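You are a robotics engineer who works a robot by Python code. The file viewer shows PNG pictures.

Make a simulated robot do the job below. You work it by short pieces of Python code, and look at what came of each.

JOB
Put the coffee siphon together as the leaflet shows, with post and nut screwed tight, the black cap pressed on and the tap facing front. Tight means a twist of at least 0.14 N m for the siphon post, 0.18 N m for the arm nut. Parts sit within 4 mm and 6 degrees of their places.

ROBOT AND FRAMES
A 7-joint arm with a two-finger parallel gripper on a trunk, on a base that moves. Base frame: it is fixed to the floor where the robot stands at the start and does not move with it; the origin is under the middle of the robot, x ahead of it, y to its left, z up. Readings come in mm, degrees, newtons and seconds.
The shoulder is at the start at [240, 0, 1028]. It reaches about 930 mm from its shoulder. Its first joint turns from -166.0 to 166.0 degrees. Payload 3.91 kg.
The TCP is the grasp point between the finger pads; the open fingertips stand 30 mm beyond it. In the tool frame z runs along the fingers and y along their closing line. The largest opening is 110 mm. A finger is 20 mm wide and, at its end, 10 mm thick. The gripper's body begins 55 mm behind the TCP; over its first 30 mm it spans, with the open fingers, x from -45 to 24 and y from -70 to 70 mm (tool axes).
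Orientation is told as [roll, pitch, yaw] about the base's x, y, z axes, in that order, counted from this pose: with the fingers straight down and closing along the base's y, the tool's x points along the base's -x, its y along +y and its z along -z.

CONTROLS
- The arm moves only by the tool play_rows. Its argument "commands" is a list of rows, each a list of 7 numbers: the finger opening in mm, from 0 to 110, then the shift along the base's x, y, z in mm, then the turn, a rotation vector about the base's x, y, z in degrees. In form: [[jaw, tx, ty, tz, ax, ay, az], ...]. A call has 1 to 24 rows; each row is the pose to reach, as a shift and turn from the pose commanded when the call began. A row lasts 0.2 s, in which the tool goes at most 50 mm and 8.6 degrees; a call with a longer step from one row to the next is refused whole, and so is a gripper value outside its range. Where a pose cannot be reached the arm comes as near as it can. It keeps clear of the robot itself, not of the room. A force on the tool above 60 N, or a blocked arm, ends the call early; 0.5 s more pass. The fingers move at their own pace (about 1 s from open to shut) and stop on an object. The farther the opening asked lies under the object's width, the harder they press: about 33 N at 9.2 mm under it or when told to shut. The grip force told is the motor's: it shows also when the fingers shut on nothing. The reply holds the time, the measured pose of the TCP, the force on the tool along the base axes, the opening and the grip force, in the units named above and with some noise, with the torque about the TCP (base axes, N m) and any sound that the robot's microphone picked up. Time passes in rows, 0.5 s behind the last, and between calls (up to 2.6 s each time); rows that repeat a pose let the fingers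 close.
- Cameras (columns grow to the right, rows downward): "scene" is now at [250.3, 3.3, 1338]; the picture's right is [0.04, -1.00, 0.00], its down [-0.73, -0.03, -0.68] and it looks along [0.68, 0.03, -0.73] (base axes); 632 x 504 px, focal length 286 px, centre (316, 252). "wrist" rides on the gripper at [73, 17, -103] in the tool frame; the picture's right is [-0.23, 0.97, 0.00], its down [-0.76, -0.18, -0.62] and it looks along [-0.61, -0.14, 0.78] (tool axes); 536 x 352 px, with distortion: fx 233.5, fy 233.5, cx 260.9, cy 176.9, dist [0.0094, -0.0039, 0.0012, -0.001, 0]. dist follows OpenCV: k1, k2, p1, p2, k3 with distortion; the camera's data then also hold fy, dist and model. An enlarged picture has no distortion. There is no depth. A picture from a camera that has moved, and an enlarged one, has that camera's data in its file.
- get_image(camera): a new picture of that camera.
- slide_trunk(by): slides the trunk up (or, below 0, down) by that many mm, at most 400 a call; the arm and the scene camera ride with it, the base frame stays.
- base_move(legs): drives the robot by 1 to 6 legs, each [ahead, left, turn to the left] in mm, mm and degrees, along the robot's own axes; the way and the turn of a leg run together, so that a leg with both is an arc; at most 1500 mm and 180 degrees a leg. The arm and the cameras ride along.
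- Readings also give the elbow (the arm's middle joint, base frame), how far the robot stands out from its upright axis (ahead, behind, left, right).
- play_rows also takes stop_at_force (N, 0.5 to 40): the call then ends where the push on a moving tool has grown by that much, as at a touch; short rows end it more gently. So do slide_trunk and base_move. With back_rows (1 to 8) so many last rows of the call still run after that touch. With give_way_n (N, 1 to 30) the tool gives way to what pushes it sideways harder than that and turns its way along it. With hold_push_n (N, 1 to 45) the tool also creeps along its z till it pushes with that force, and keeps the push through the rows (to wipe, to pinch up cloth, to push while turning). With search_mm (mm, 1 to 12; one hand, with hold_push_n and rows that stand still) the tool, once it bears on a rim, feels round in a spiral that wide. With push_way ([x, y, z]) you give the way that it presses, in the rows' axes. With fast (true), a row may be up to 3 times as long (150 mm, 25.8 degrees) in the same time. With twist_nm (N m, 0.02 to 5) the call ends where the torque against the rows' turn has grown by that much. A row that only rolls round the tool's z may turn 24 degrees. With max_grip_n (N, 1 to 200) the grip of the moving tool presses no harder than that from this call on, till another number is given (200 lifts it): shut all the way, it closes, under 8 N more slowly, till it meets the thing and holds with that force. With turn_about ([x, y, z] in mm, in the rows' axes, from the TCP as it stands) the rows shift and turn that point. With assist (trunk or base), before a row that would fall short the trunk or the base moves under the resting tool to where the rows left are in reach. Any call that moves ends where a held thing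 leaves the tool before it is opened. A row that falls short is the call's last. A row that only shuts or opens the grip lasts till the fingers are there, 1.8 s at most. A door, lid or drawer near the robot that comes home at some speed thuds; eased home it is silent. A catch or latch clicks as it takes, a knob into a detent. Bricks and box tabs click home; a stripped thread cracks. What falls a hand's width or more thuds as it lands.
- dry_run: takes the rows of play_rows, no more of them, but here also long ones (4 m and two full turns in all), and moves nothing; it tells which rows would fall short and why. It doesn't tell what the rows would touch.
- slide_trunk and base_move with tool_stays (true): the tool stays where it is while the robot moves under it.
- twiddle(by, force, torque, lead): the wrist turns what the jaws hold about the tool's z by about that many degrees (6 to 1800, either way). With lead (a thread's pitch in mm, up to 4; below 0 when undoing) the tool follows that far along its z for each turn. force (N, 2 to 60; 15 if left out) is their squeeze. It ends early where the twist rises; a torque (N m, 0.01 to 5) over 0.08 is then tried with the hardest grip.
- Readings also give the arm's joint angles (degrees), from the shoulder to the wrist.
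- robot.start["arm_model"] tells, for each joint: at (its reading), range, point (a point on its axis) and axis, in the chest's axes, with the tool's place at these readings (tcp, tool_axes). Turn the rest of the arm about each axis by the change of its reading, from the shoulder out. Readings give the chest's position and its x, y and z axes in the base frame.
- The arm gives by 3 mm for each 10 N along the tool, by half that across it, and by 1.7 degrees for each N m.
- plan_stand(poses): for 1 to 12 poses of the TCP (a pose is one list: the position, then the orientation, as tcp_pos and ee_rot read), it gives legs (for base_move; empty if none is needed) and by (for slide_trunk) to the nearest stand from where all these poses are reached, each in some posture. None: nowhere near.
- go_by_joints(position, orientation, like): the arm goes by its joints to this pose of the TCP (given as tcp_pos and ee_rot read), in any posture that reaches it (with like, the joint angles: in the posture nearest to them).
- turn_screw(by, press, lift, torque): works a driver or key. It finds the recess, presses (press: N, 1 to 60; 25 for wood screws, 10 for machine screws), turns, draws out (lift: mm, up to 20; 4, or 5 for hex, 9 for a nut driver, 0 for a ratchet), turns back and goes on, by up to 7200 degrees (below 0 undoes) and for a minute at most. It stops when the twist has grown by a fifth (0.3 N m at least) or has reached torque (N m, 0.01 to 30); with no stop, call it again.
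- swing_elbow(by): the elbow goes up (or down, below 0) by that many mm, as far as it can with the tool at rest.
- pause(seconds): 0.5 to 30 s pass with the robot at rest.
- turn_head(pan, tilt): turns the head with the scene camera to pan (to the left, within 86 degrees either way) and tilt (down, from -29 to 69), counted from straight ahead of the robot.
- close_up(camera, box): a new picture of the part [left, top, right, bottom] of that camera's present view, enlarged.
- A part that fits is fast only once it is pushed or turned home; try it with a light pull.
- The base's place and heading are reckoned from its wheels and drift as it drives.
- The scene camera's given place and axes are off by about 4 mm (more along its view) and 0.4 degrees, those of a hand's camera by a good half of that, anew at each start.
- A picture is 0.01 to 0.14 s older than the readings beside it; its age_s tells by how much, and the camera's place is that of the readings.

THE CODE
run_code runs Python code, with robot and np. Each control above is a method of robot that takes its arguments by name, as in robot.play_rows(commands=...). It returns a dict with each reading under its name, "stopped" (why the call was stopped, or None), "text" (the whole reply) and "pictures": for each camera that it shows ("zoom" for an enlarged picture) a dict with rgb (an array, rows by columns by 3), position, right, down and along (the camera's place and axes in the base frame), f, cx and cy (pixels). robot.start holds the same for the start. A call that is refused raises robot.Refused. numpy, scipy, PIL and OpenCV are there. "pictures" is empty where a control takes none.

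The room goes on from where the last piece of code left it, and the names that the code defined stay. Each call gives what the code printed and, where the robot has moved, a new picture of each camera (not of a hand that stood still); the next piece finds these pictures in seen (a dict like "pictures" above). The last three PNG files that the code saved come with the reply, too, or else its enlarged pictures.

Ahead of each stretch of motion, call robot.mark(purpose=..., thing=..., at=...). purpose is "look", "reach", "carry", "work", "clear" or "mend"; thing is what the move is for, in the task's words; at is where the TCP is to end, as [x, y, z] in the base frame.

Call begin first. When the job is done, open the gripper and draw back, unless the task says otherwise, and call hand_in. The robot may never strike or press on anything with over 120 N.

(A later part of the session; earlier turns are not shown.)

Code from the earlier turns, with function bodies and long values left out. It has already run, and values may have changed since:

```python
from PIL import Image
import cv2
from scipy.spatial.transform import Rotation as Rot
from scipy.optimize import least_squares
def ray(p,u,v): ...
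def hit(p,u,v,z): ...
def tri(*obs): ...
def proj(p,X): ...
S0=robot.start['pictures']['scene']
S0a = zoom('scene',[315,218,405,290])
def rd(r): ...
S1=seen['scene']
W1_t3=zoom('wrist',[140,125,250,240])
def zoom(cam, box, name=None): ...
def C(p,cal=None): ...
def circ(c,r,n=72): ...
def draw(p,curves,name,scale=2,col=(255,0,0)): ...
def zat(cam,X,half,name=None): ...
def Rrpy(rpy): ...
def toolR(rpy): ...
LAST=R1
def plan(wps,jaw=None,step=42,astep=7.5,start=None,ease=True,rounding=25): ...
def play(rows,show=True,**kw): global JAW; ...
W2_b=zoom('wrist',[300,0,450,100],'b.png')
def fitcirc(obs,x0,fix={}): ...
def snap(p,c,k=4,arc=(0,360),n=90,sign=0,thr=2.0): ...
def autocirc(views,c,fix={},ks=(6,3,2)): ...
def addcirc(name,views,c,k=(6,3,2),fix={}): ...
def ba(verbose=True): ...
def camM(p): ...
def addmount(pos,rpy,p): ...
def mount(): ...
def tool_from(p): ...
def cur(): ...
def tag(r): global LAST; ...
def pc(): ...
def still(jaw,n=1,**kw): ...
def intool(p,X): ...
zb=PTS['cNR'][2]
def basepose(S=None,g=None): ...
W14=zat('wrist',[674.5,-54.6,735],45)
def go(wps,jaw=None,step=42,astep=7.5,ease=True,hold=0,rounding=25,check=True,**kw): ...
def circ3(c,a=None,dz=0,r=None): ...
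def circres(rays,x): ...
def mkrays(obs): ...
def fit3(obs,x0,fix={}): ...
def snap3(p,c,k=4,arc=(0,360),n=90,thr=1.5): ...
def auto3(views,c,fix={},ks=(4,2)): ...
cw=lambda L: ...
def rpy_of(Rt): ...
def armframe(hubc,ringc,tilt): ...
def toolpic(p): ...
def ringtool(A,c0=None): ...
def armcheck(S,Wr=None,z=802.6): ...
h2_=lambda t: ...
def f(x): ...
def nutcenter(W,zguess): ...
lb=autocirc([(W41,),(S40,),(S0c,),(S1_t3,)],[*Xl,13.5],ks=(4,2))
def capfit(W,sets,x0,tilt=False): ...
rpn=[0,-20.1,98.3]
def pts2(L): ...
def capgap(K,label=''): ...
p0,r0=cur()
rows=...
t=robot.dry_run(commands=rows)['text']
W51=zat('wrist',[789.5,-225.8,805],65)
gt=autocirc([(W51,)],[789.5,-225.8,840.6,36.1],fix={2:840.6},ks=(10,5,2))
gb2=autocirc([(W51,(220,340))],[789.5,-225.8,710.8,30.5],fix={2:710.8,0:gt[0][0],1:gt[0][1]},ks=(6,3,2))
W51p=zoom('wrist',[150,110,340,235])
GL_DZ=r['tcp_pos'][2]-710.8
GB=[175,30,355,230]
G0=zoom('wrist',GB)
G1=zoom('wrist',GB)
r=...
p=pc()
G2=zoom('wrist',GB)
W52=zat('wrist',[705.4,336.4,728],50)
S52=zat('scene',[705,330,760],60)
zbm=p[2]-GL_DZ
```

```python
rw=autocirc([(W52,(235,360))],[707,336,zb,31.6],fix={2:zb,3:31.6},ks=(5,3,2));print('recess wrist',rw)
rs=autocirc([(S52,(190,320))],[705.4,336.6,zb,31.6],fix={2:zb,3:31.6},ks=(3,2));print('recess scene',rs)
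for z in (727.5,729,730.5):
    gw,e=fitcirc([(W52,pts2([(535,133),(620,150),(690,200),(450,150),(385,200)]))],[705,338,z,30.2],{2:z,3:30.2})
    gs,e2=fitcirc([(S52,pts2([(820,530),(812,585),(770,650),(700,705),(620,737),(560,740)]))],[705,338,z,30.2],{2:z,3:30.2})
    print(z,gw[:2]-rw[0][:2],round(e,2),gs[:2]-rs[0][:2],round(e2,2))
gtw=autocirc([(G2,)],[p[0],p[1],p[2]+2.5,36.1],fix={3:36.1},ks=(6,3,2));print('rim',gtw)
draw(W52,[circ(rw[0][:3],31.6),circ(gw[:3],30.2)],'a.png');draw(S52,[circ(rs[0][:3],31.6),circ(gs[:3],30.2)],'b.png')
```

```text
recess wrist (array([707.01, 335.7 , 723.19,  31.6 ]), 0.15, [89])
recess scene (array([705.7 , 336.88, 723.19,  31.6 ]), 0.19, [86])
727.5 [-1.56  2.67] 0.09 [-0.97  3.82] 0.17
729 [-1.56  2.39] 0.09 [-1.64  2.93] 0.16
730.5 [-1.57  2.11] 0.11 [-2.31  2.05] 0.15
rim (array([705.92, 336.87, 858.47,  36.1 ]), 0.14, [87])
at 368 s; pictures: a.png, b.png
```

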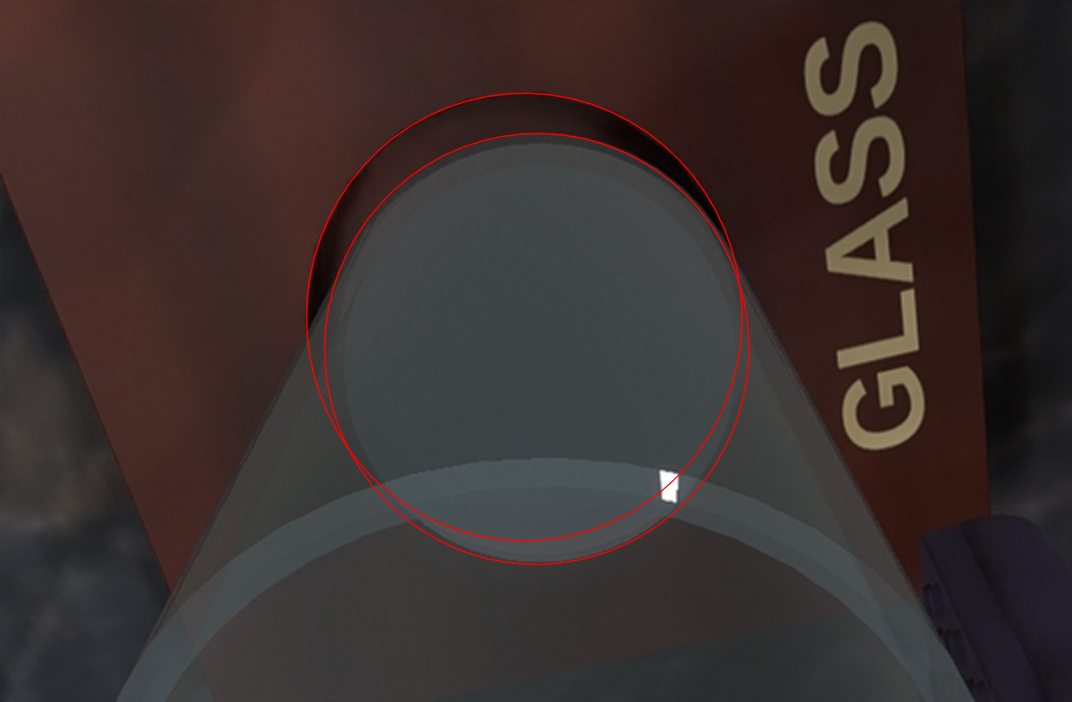

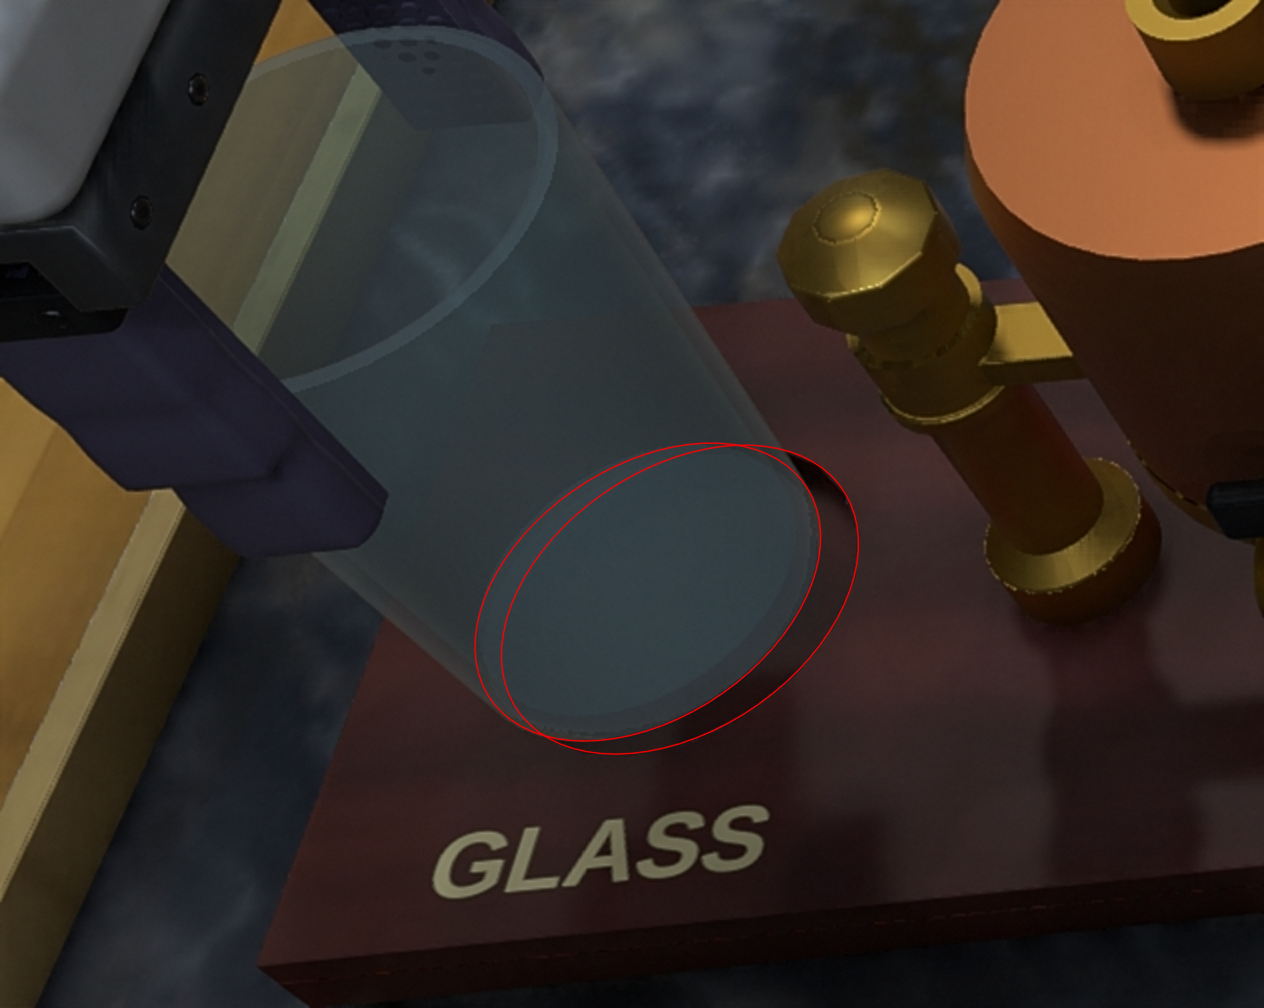

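```python
rows=[[64.5,1.6,-2.5,-z,0,0,0] for z in (0.5,2.5,4.5,6.5,8.5,10,11.5,13,14.5)]
r=play(rows,stop_at_force=4)
p=pc();print('bottom z',p[2]-GL_DZ, r['tcp_pos'][2]-GL_DZ)
W53=zat('wrist',[705.4,336.4,728],50,'a.png');S53=zat('scene',[705,330,760],60,'b.png')
```

```text
t 369.8 pos [705.9 335.2 844.7] rot [ 0.3 -0.2 98.3] F [ 0.2 -0.2 -1.7] T [0.   0.03 0.01] w 70.9 g 19.8 stop None
   q [-105.2   94.9   89.3  106.4   85.3   89.7   80.5] elbow [346.0, 306.3, 1050.5] chest [307.7, -48.4, 1020.5] base [162.6, -54.4, -0.1]
cur [706.11 334.57 845.42] [ 0.27 -0.2  98.28]
bottom z 718.3230969250237 717.6
at 370 s; pictures: scene, wrist, a.png, b.png
```

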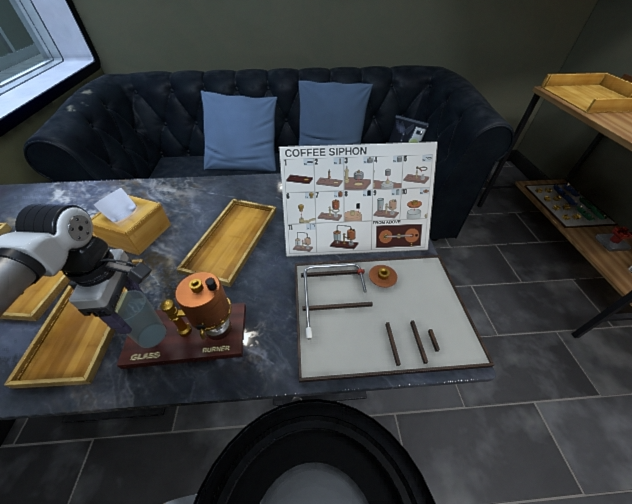

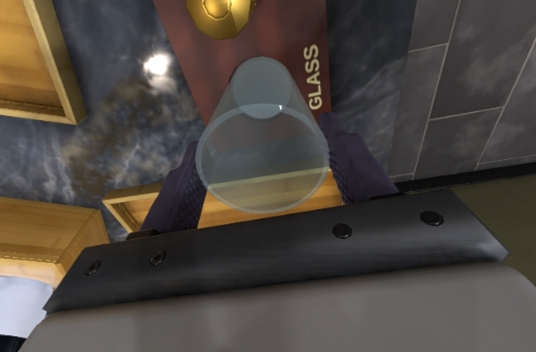

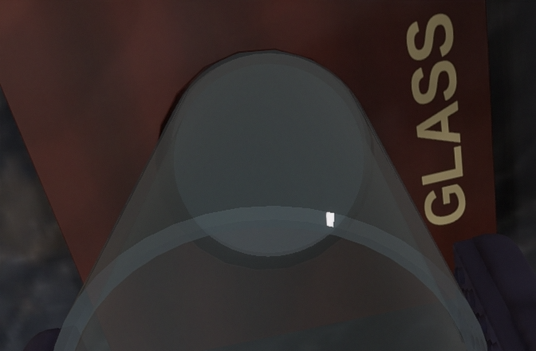

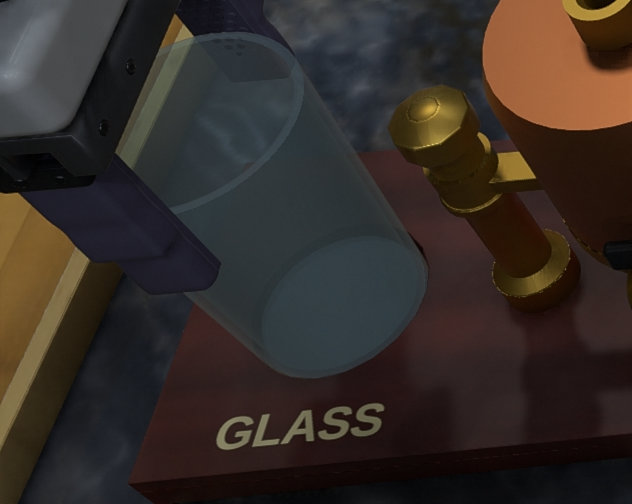

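```python
r=play([[64.5,0,0,-z,0,0,0] for z in (0.7,1.4,2.1,2.8,3.5)],stop_at_force=2.5)
p=pc();print('bottom z',p[2]-GL_DZ, r['tcp_pos'][2]-GL_DZ)
```

```text
t 371.0 pos [706.  335.2 844.3] rot [ 0.3 -0.2 98.3] F [ 0.4  0.3 -2.4] T [-0.03 -0.01 -0.01] w 70.9 g 19.9 stop stopped in row 3: the force on the tool changed by as much as was asked; the commanded pose now lies on the row's line, as far along as the tool got
   q [-105.2   94.8   89.3  106.4   85.3   89.6   80.5] elbow [347.0, 306.4, 1052.1] chest [307.7, -48.4, 1020.5] base [162.6, -54.4, -0.1]
cur [706.11 334.67 845.11] [ 0.27 -0.2  98.28]
bottom z 718.0084585403239 717.1999999999999
at 371 s; pictures: scene, wrist
```

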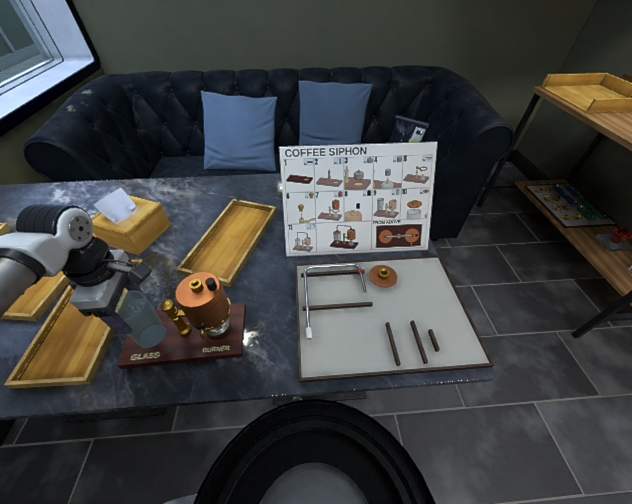

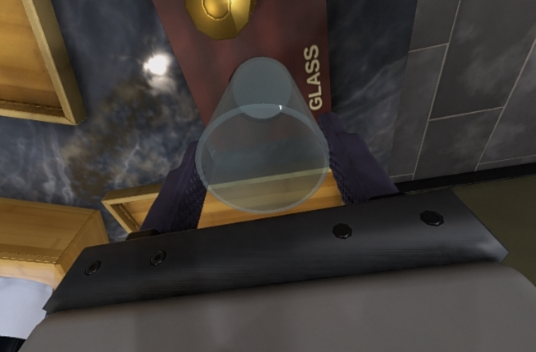

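```python
p0,r0=cur()
robot.mark(purpose='clear',thing='glass',at=[p0[0],p0[1],950])
r=still(88,1)
W54=zoom('wrist',GB)
gtw=autocirc([(W54,)],[p0[0],p0[1],847,36.1],fix={3:36.1},ks=(6,3,2));print('rim',gtw)
robot.mark(purpose='reach',thing='lid',at=[901,-212.3,753.5])
rows=plan([([p0[0],p0[1],960],[0,0,98.3]),([790,150,950],[0,0,98.3]),([901,-212.3,830],[0,0,98.3]),([901,-212.3,782],[0,0,98.3])],jaw=46,step=42,rounding=22)
for w in rows[:3]: w[0]=88
t=robot.dry_run(commands=rows)['text'];print(len(rows),t)
assert 'every row' in t
r=play(rows+[rows[-1]])
p=pc()
W55=zat('wrist',[901,-212.3,728],50)
lb2=autocirc([(W55,)],lb[0],fix={3:15},ks=(10,5,2));print('boss',lb2)
lb3=autocirc([(W55,)],lb2[0],fix={2:735.2},ks=(3,2));print('boss',lb3)
ld2=autocirc([(W55,(30,160))],[*lb3[0][:2],722,38],fix={0:lb3[0][0],1:lb3[0][1],3:38},ks=(10,5,2));print('disc',ld2)
lbb=autocirc([(W55,(230,330))],[*lb3[0][:2],723,15],fix={0:lb3[0][0],1:lb3[0][1],3:15},ks=(6,3,2));print('boss foot',lbb)
draw(W55,[circ(c_[0][:3],c_[0][3]) for c_ in(lb3,ld2,lbb)],'a.png')
S55=zat('scene',[715,262,820],100,'b.png')
W55p=zoom('wrist',[130,110,420,260],'c.png')
```

```text
t 371.8 pos [706.  335.3 844.4] rot [ 0.3 -0.2 98.3] F [-0.2 -0.6 -0.3] T [-0.03  0.02 -0.02] w 87.8 g 0.0 stop None
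   q [-105.2   94.8   89.3  106.3   85.3   89.6   80.5] elbow [347.0, 306.4, 1052.1] chest [307.6, -48.5, 1020.5] base [162.6, -54.4, -0.1]
rim (array([704.89, 335.26, 846.66,  36.1 ]), 0.08, [88])
20 every row is in reach
t 376.3 pos [ 901.6 -213.8  781.2] rot [ 0.   0.1 98.3] F [-0.4 -0.1  0.2] T [0.02 0.01 0.01] w 46.1 g 0.2 stop None
   q [-29.8  97.8 101.7  98.8  83.9  77.2  14.2] elbow [734.8, 99.1, 1065.6] chest [307.6, -48.5, 1020.5] base [162.6, -54.4, -0.1]
cur [ 901.88 -212.66  781.41] [-0.05  0.03 98.25]
boss (array([ 901.58, -211.91,  734.18,   15.  ]), 0.09, [88])
boss (array([ 901.54, -212.43,  735.2 ,   14.89]), 0.09, [88])
disc (array([ 901.54, -212.43,  720.96,   38.  ]), 0.15, [82])
boss foot (array([ 901.54, -212.43,  721.66,   15.  ]), 0.08, [76])
at 376 s; pictures: scene, wrist, a.png, b.png, c.png
```

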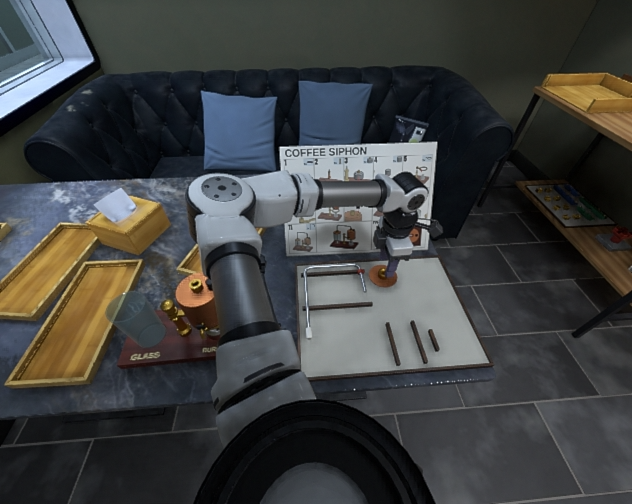

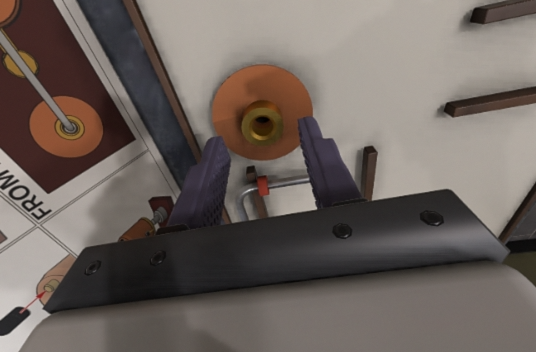

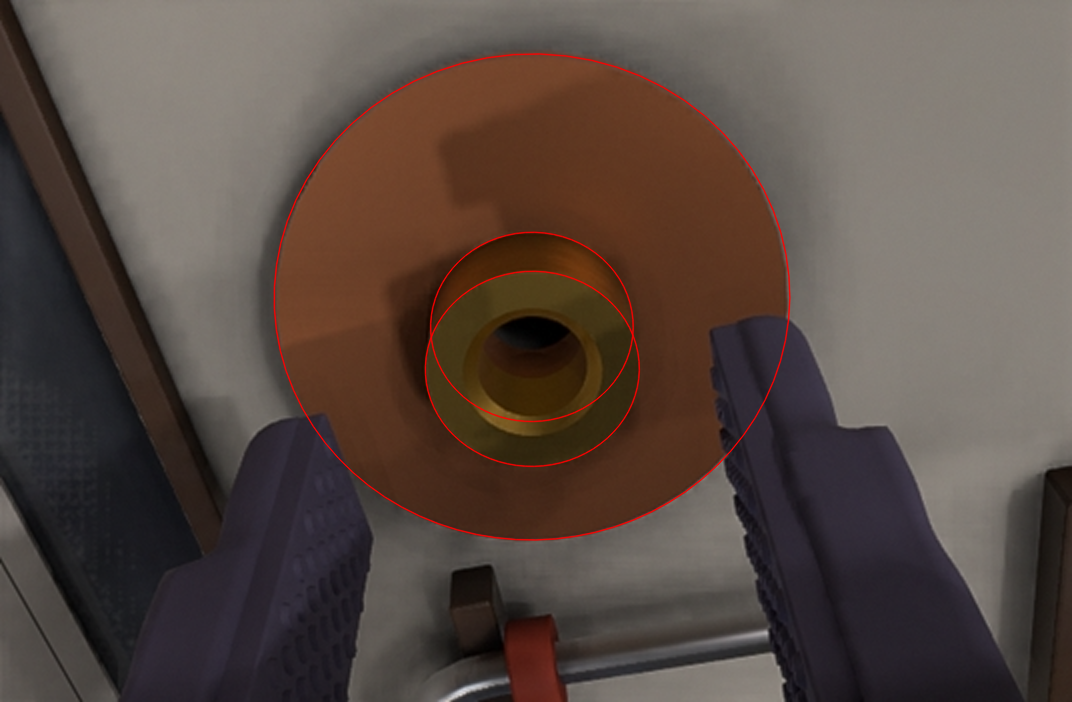

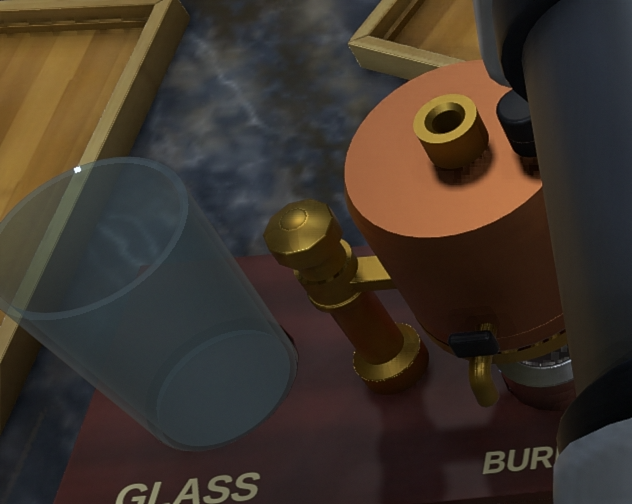

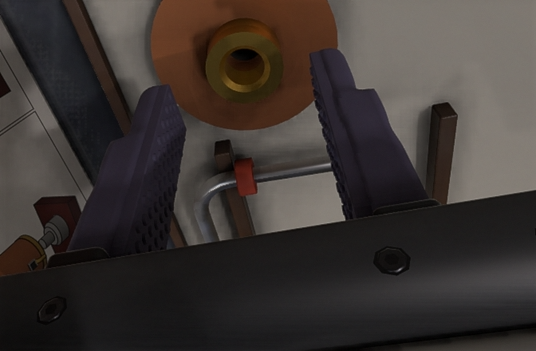

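```python
r=go([([901.55,-212.2,753.5],[0,0,98.3])],jaw=42,step=22)
r=still(0,2)
pg=pc();LID_DZ=r['tcp_pos'][2]-710.8
LB=[190,60,335,190]
L0=toolpic(zoom('wrist',LB))
lt=autocirc([(L0,)],[0,0,735-pg[2],15],fix={3:15},ks=(10,5,2));print('boss in tool',lt)
assert 26<r['gripper_width']<31
robot.mark(purpose='carry',thing='lid',at=[705.2,336,883])
r=go([([901,-208,800],[0,0,98.3]),([800,170,965],[0,0,98.3]),([705.2,336,950],[0,0,98.3]),([705.2,336,902],[0,0,98.3])],jaw=0,step=38,rounding=22,hold=1)
p=pc()
W56=zat('wrist',[705.2,336,860],55);S56=zat('scene',[705,336,855],45)
zl=p[2]-(pg[2]-721)
draw(W56,[circ([705.2,336,847],36.1),circ([p[0],p[1],zl],38)],'a.png');draw(S56,[circ([705.2,336,847],36.1),circ([p[0],p[1],zl],38)],'b.png')
```

```text
t 377.4 pos [ 901.1 -212.5  752.1] rot [ 0.1  0.1 98.3] F [-1.4  0.1  0.2] T [0.01 0.01 0.01] w 42.2 g 0.0 stop None
   q [-29.4  95.7 104.1  98.3  86.2  75.2  14. ] elbow [736.1, 97.0, 1046.3] chest [307.6, -48.4, 1020.5] base [162.6, -54.4, -0.1]
t 378.4 pos [ 901.2 -212.6  752. ] rot [ 0.1  0.1 98.3] F [ 0.6 -0.4 -0.1] T [ 0.    0.   -0.02] w 28.9 g 32.9 stop None
   q [-29.4  95.7 104.1  98.3  86.2  75.2  14. ] elbow [736.3, 96.8, 1048.5] chest [307.6, -48.5, 1020.5] base [162.6, -54.4, -0.1]
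cur [ 901.09 -211.85  753.77] [-0.01  0.02 98.33]
boss in tool (array([ -0.06,  -0.3 , -18.3 ,  15.  ]), 0.14, [81])
t 383.0 pos [704.5 336.2 899.8] rot [ 0.1  0.1 98.3] F [ 0.3  0.9 -0.9] T [0.01 0.01 0.01] w 28.9 g 32.8 stop None
   q [-105.5   99.6   84.9  104.9   79.3   92.5   81.6] elbow [344.1, 298.4, 1083.4] chest [307.6, -48.5, 1020.6] base [162.6, -54.4, -0.1]
cur [703.95 335.06 901.2 ] [ 0.09  0.12 98.33]
at 383 s; pictures: scene, wrist, a.png, b.png
```

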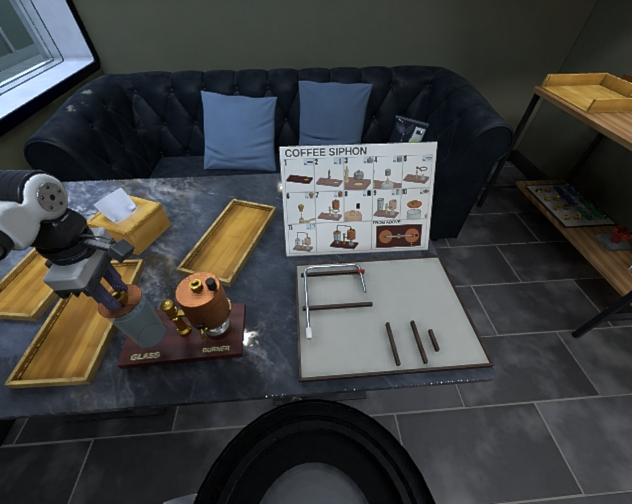

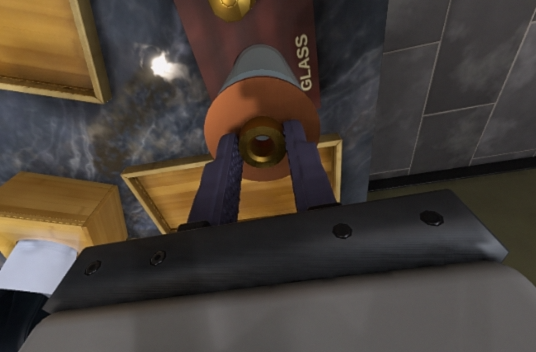

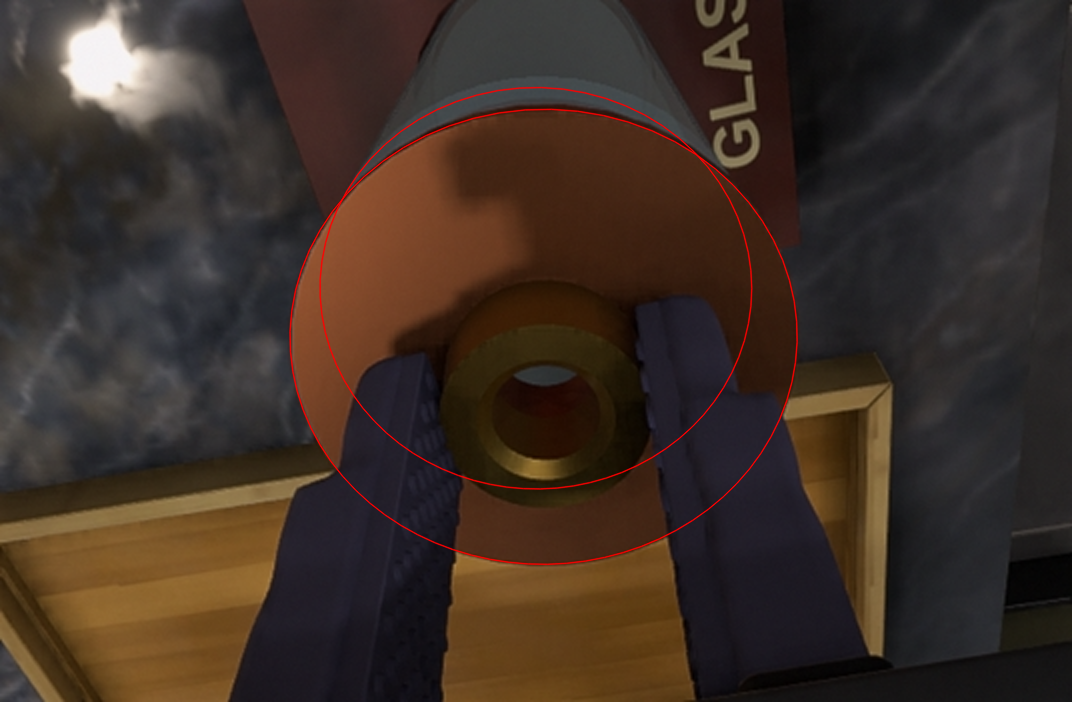

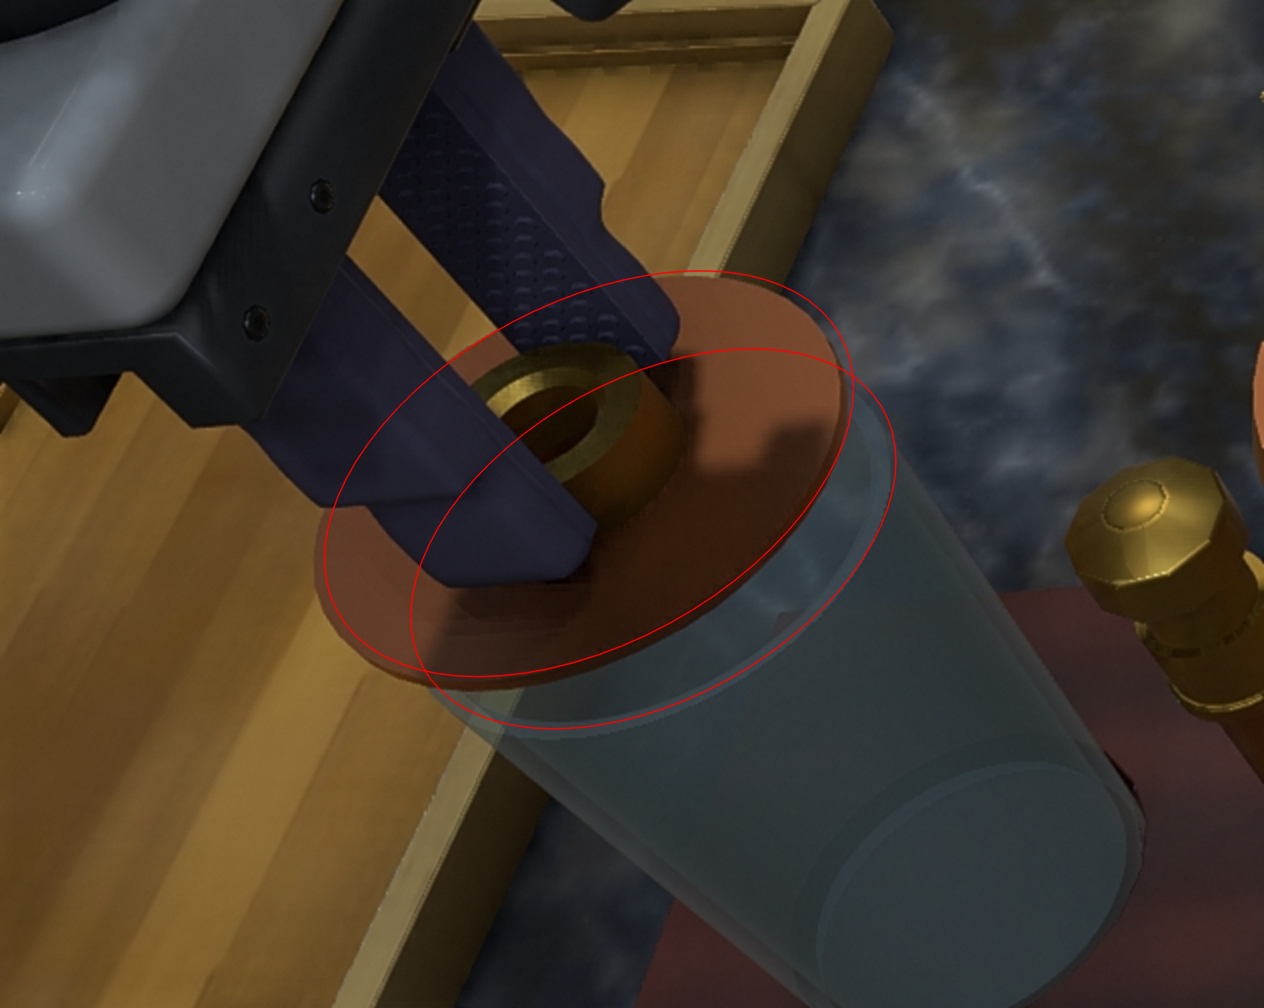

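```python
gw,e=fitcirc([(W56,pts2([(535,75),(470,85),(420,108),(385,137),(610,86),(670,116),(700,143)]))],[705,334,847,36.1],{2:847,3:36.1});print('rim wrist',gw,e)
gw=autocirc([(W56,(240,318))],gw,fix={2:847,3:36.1},ks=(2,));print(gw)
gs=autocirc([(S55,)],[704.6,336.6,847,36.1],fix={2:847,3:36.1},ks=(4,2));print('rim scene earlier',gs)
gs,e=fitcirc([(S56,pts2([(897,460),(888,515),(850,585),(790,645),(700,703),(600,735),(530,737)]))],[705,336,847,36.1],{2:847,3:36.1});print('rim scene',gs,e)
for z in (866.5,867.5,868.5,869.5):
    lw=autocirc([(W56,(225,335))],[p[0],p[1],z,38],fix={2:z,3:38},ks=(4,2))
    ls=autocirc([(S56,(300,370))],[703.2,337,z,38],fix={2:z,3:38},ks=(4,2))
    ls2,e=fitcirc([(S56,pts2([(700,277),(770,287),(820,330),(840,385),(318,545),(318,590),(345,640)]))],[703,337,z,38],{2:z,3:38})
    print(z,lw[0][:2]-gw[0][:2],ls2[:2]-gs[:2],e)
```

```text
rim wrist [704.46 334.43 847.    36.1 ] 0.08261943933423165
(array([704.05, 334.6 , 847.  ,  36.1 ]), 0.07, [87])
rim scene earlier (array([703.14, 335.83, 847.  ,  36.07]), 0.19, [67])
rim scene [703.55 335.17 847.    36.1 ] 0.10942816693254943
866.5 [-0.58  0.54] [0.55 2.6 ] 0.23560423519045595
867.5 [-0.72  0.31] [-0.12  1.68] 0.2655460913322016
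868.5 [-0.82  0.05] [-0.8   0.72] 0.309978606188353
869.5 [-0.92 -0.14] [-1.49 -0.25] 0.3648752624069107
at 383 s; pictures: none, as the robot has not moved
```

```python
z0=LAST['tcp_pos'][2]
rows=[[0,0.6,-0.5,-z,0,0,0] for z in (3,6,9,11,13,15,17,18.5,20,21.5)]
r=play(rows,stop_at_force=4)
p=pc();print('went down',z0-r['tcp_pos'][2],'plug bottom',r['tcp_pos'][2]-LID_DZ);print([l for l in r['text'].split('\n') if 'heard' in l])
W57=zat('wrist',[705.2,336,850],55,'a.png');S57=zat('scene',[705,336,850],40)
Image.fromarray(cv2.resize(S57['rgb'],None,fx=2,fy=2,interpolation=cv2.INTER_CUBIC)).save('b.png')
```

```text
t 385.6 pos [704.  335.5 882.4] rot [ 0.1  0.1 98.3] F [-0.1 -0.7  0.6] T [ 0.03  0.   -0.01] w 28.9 g 33.2 stop stopped in row 10: the force on the tool changed by as much as was asked; the commanded pose now lies on the row's line, as far along as the tool got
   q [-105.5   98.4   86.6  105.5   80.9   91.1   81.4] elbow [345.2, 303.9, 1074.7] chest [307.6, -48.5, 1020.5] base [162.6, -54.4, -0.1]
cur [705.15 335.36 881.61] [ 0.09  0.12 98.32]
went down 17.399999999999977 plug bottom 841.1999999999999
[]
at 386 s; pictures: scene, wrist, a.png, b.png
```

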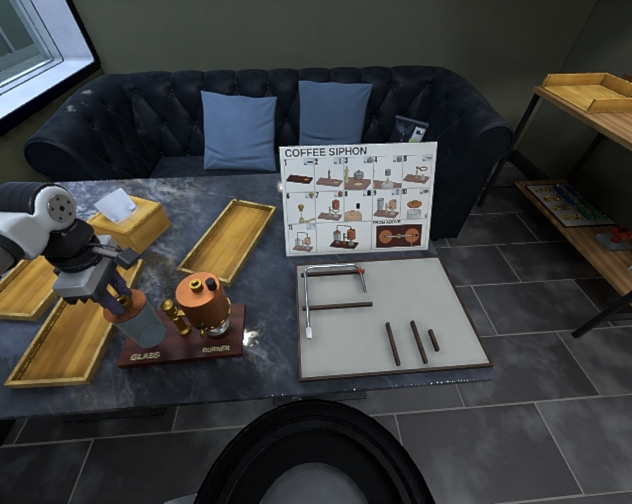

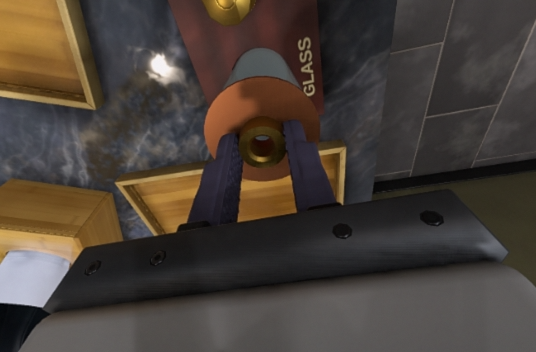

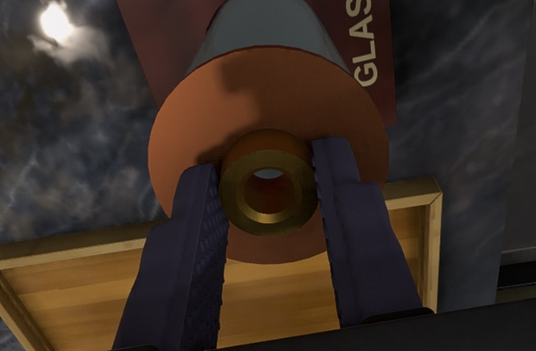

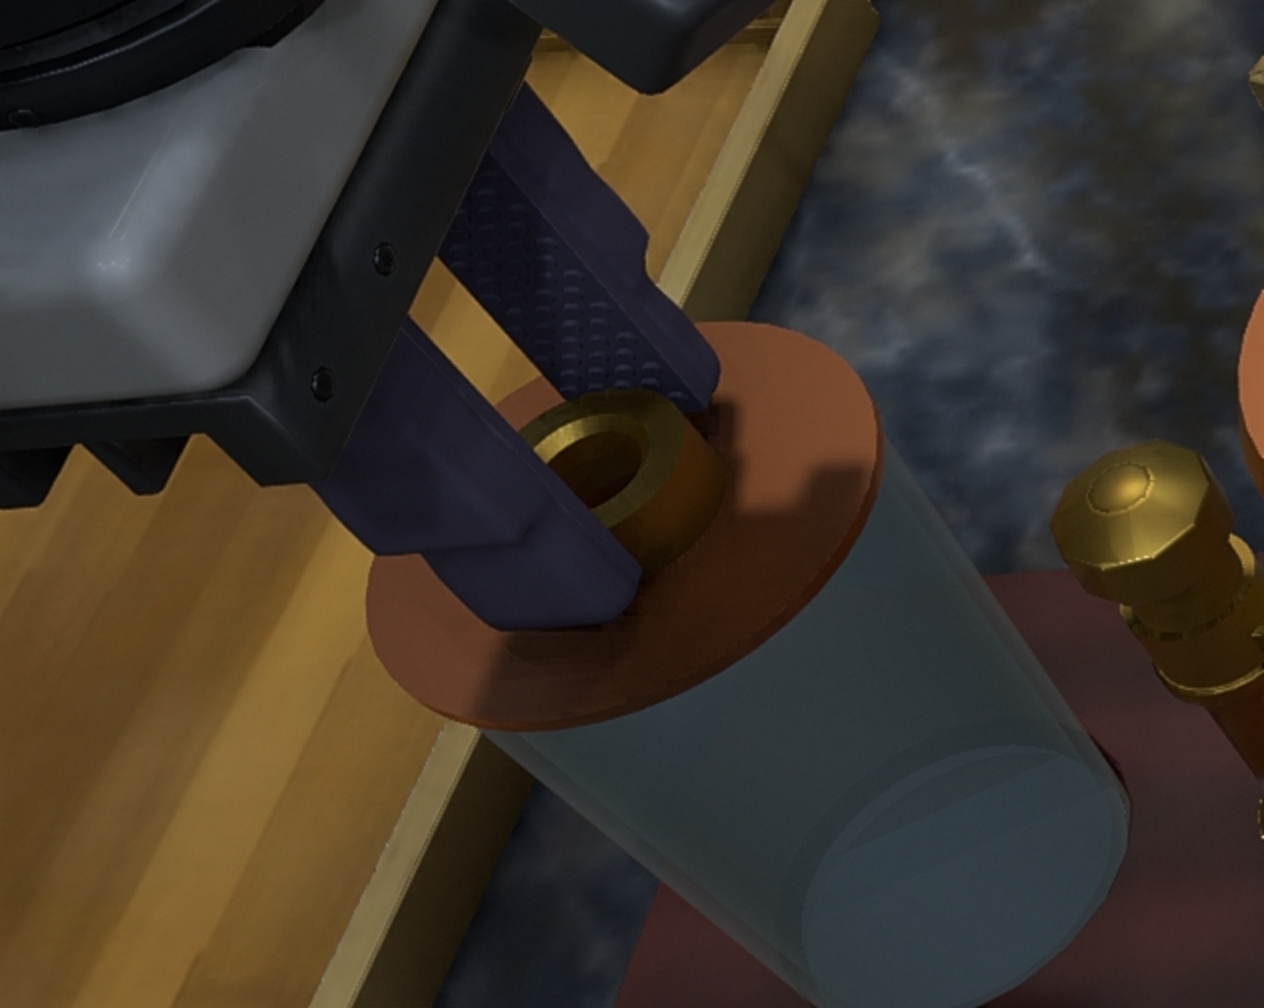

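```python
robot.mark(purpose='work',thing='lid',at=[704.5,335.5,882])
z0=LAST['tcp_pos'][2]
r=play([[0,0,0,0,0,0,0]]*7,hold_push_n=9)
print('sank',z0-r['tcp_pos'][2],[l for l in r['text'].split('\n') if 'heard' in l or 'mean' in l])
S58=zat('scene',[820,-85,728],85)
Image.fromarray(cv2.resize(S58['rgb'],None,fx=2,fy=2,interpolation=cv2.INTER_CUBIC)).save('a.png')
Image.fromarray(cv2.resize(W51p['rgb'],None,fx=2,fy=2,interpolation=cv2.INTER_CUBIC)).save('b.png')
Image.fromarray(cv2.resize(W1_t3['rgb'],None,fx=2,fy=2,interpolation=cv2.INTER_CUBIC)).save('c.png')
```

```text
t 387.2 pos [703.9 335.5 882.4] rot [ 0.   0.1 98.3] F [-0.6 -0.6  8.4] T [-0.02  0.06 -0.04] w 28.9 g 33.4 stop None
   q [-105.5   98.3   86.6  105.5   81.    91.1   81.4] elbow [345.2, 303.9, 1074.7] chest [307.2, -48.7, 1020.6] base [162.6, -54.4, -0.1]
sank 0.0 ['mean force: [-0.12, -0.16, 7.6]']
at 387 s; pictures: scene, wrist, a.png, b.png, c.png
```

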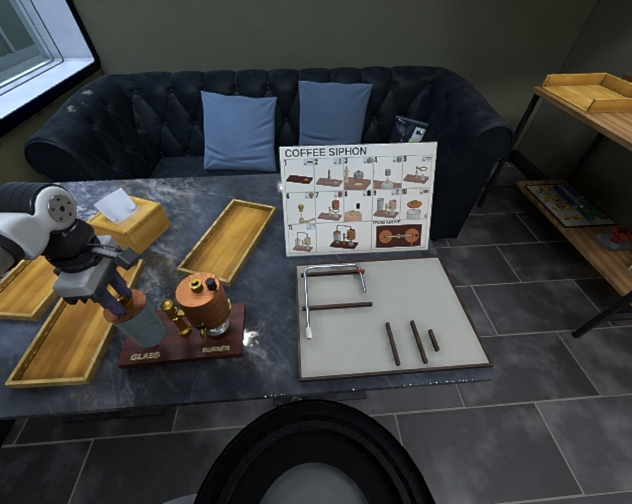

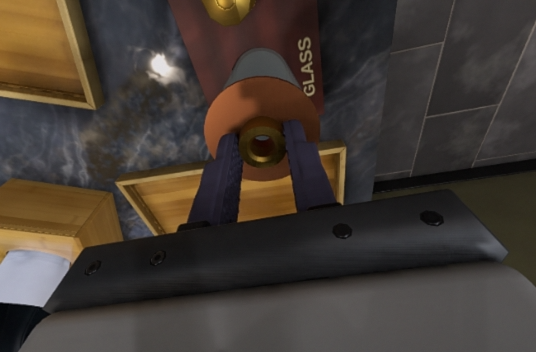

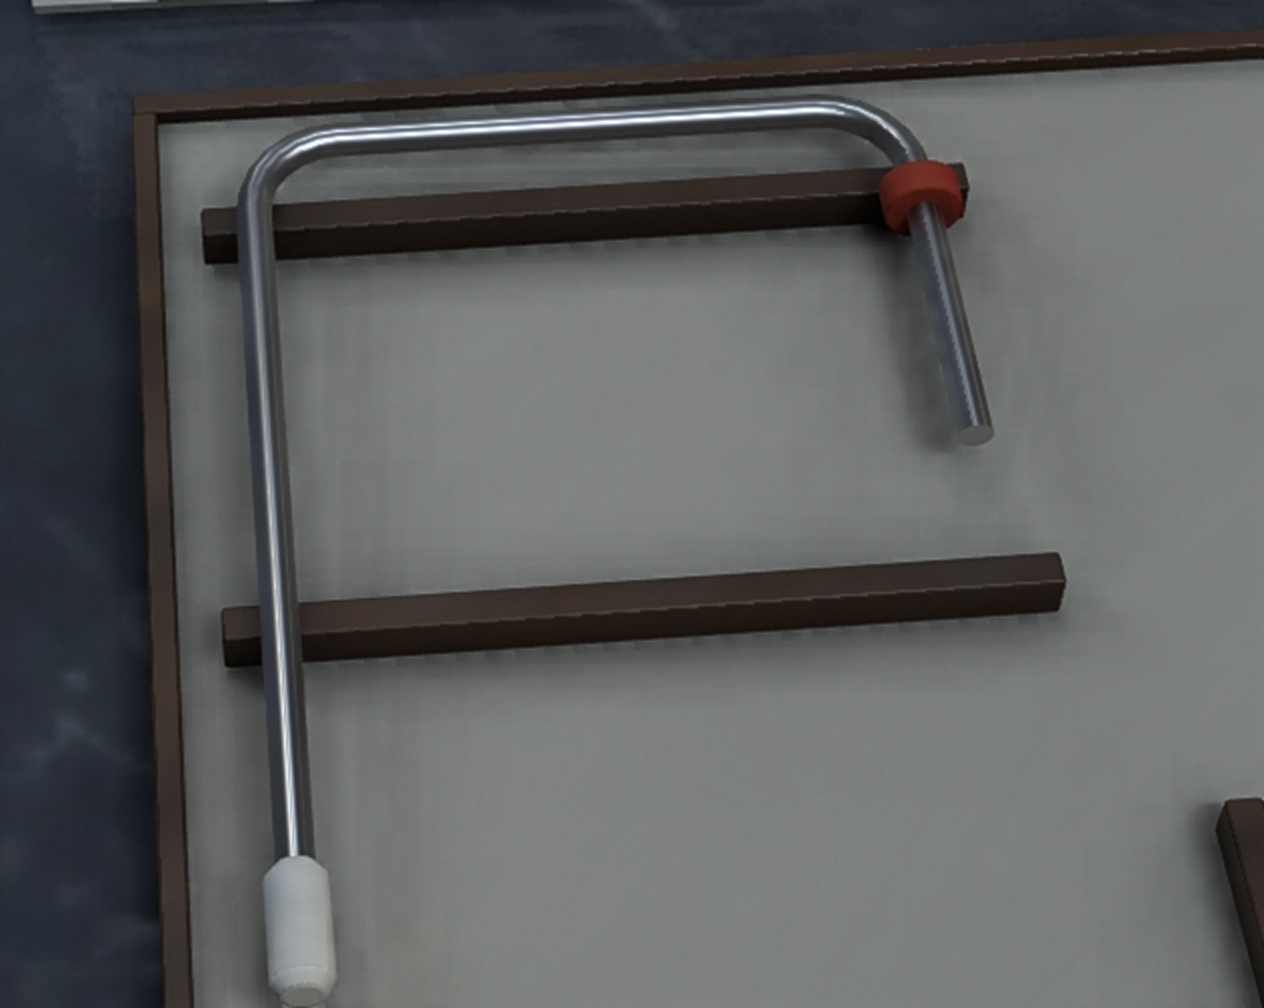

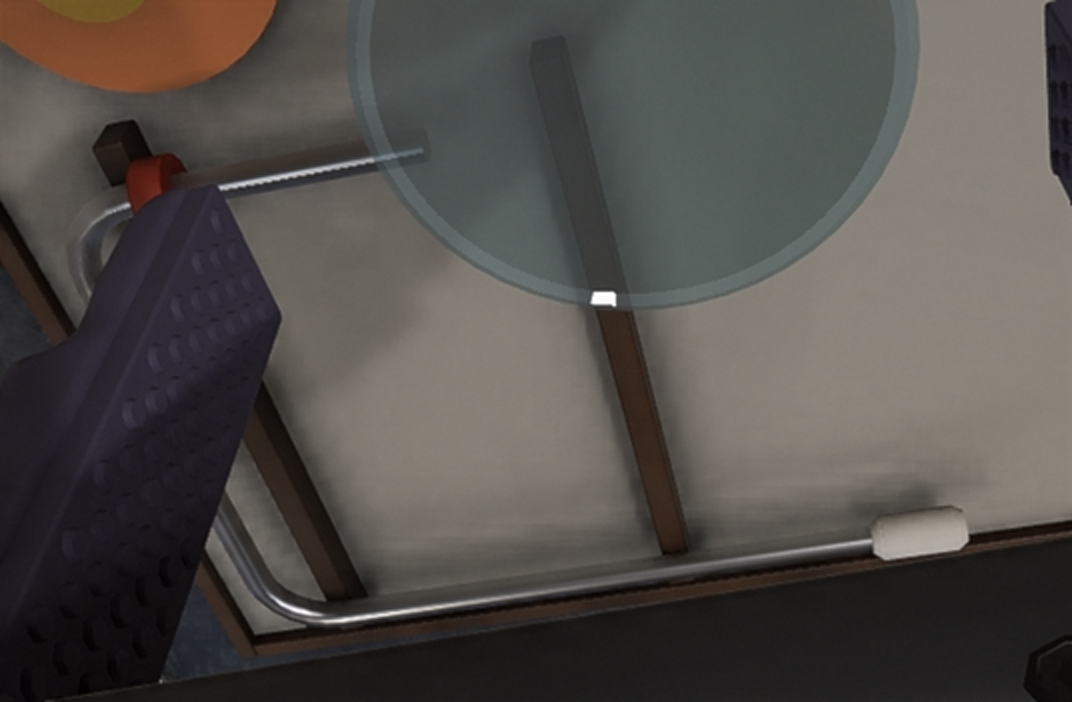

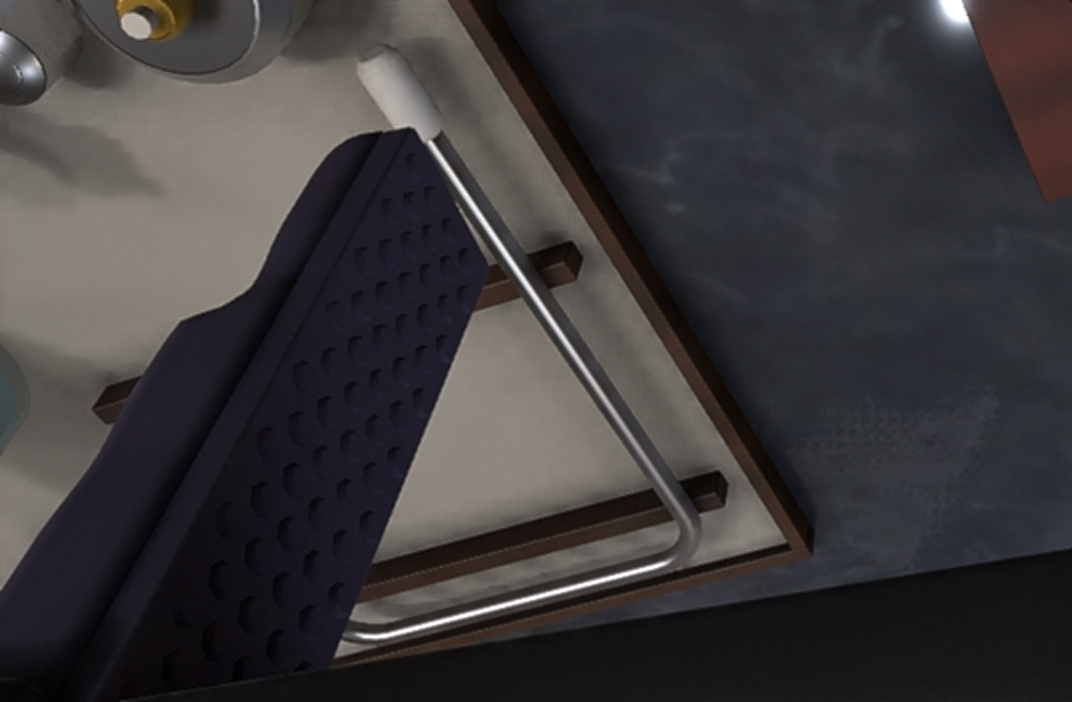

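```python
PO={'long':[(S58,pts2([(256,220),(266,420),(281,640),(293,850)])),(W51p,pts2([(380,608),(600,578),(860,548)])),(W1_t3,pts2([(440,150),(550,320),(670,492)]))],
'bar':[(S58,pts2([(350,138),(560,125),(800,111)])),(W51p,pts2([(228,525),(255,580)])),(W1_t3,pts2([(650,576),(390,630)])),(W55p,[(203,215),(210,238)])],
'short':[(S58,pts2([(931,230),(953,330)])),(W51p,pts2([(230,183),(400,150)])),(W55p,[(270,173),(325,166)])],
'ltip':[(S58,pts2([(303,997)])),(W51p,pts2([(968,525)])),(W1_t3,pts2([(372,60)])),(W2_b,[(368,235)]),(W14,pts2([(308,556)]))],
'stip':[(S58,pts2([(976,434)])),(W51p,pts2([(428,146)])),(S0a,[(437,201)])]}
def pipepts(x):
    R=Rot.from_rotvec(x[3:6]).as_matrix();O=x[:3];u=R[:,0];v=R[:,1];W,L,S=x[6:9]
    return O,u,v,W,L,S
def piperes(x,PO,fix=None):
    O,u,v,W,L,S=pipepts(x);out=[]
    for k,obs in PO.items():
        o,d=mkrays(obs)
        if k in('long','bar','short'):
            P,t={'long':(O,v),'bar':(O,u),'short':(O+W*u,v)}[k];m=np.cross(d,t);m/=np.linalg.norm(m,axis=1)[:,None];out+=list(((P-o)*m).sum(1))
        else:
            P=O+L*v if k=='ltip' else O+W*u+S*v;out+=list(np.cross(P-o,d).ravel())
    if fix is not None: out+=list(10*(x[6:9]-fix))
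    return np.array(out)
u0=np.array([.1,-1,0]);u0/=np.linalg.norm(u0);v0=np.array([u0[1],-u0[0],0])
x0=np.r_[920,0,728,Rot.from_matrix(np.array([u0,v0,np.cross(u0,v0)]).T).as_rotvec(),150,210,85]
s=least_squares(piperes,x0,args=(PO,),loss='soft_l1',f_scale=.5);PX=s.x
O,u,v,PW,PL,PS=pipepts(PX);print(O,u*100,v*100,PW,PL,PS,np.abs(s.fun).mean(),np.abs(s.fun).max())
def pipecurves(x):
    O,u,v,W,L,S=pipepts(x);return [np.array([O+L*v,O,O+W*u,O+W*u+S*v])]
draw(S58,pipecurves(PX),'a.png')
X,e=tri((C(S58),h2_(925),h2_(206)),(C(W55p),256,176));print('stopper underside',(X-O)@v,(X-O)@u,e)
for a,b in(((303,122),(280,149)),((439,119),(436,145)),((306,221),(286,257))): print('leaflet',tri((C(S0),*a),(C(S1),*b)))
q=C(S58);B=hit(q,h2_(225),h2_(666),710.8)
print('rail top z',min(np.arange(712,730,.1),key=lambda z:np.linalg.norm(proj(q,[B[0],B[1],z])-[h2_(222),h2_(640)])))
for n_,uu,vv,z in(('far rail far edge',560,188,722.8),('tray rim inner top',560,93,716),('tray rim outer top',560,76,716)):
    X=hit(q,h2_(uu),h2_(vv),z);print(n_,X,(X-O)@v)
```

```text
[915.55   1.44 727.82] [ 11.29 -99.36  -0.13] [-99.36 -11.29   0.06] 150.0951221884121 208.65272107734899 92.24730137111581 0.452110798650205 1.95914528083361
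stopper underside 31.458158953962265 150.72510343707617 [0.66, 0.66]
leaflet (array([1123.22,   74.88,  969.79]), [0.93, 0.93])
leaflet (array([1145.25, -336.61,  978.15]), [0.25, 0.25])
leaflet (array([988.57,  64.22, 692.08]), [0.12, 0.12])
rail top z 720.900000000002
far rail far edge [908.53 -69.8  722.8 ] 15.01990997770223
tray rim inner top [942.89 -69.93 716.  ] -19.11595314325008
tray rim outer top [948.2  -69.91 716.  ] -24.396077938437294
at 387 s; pictures: a.png
```

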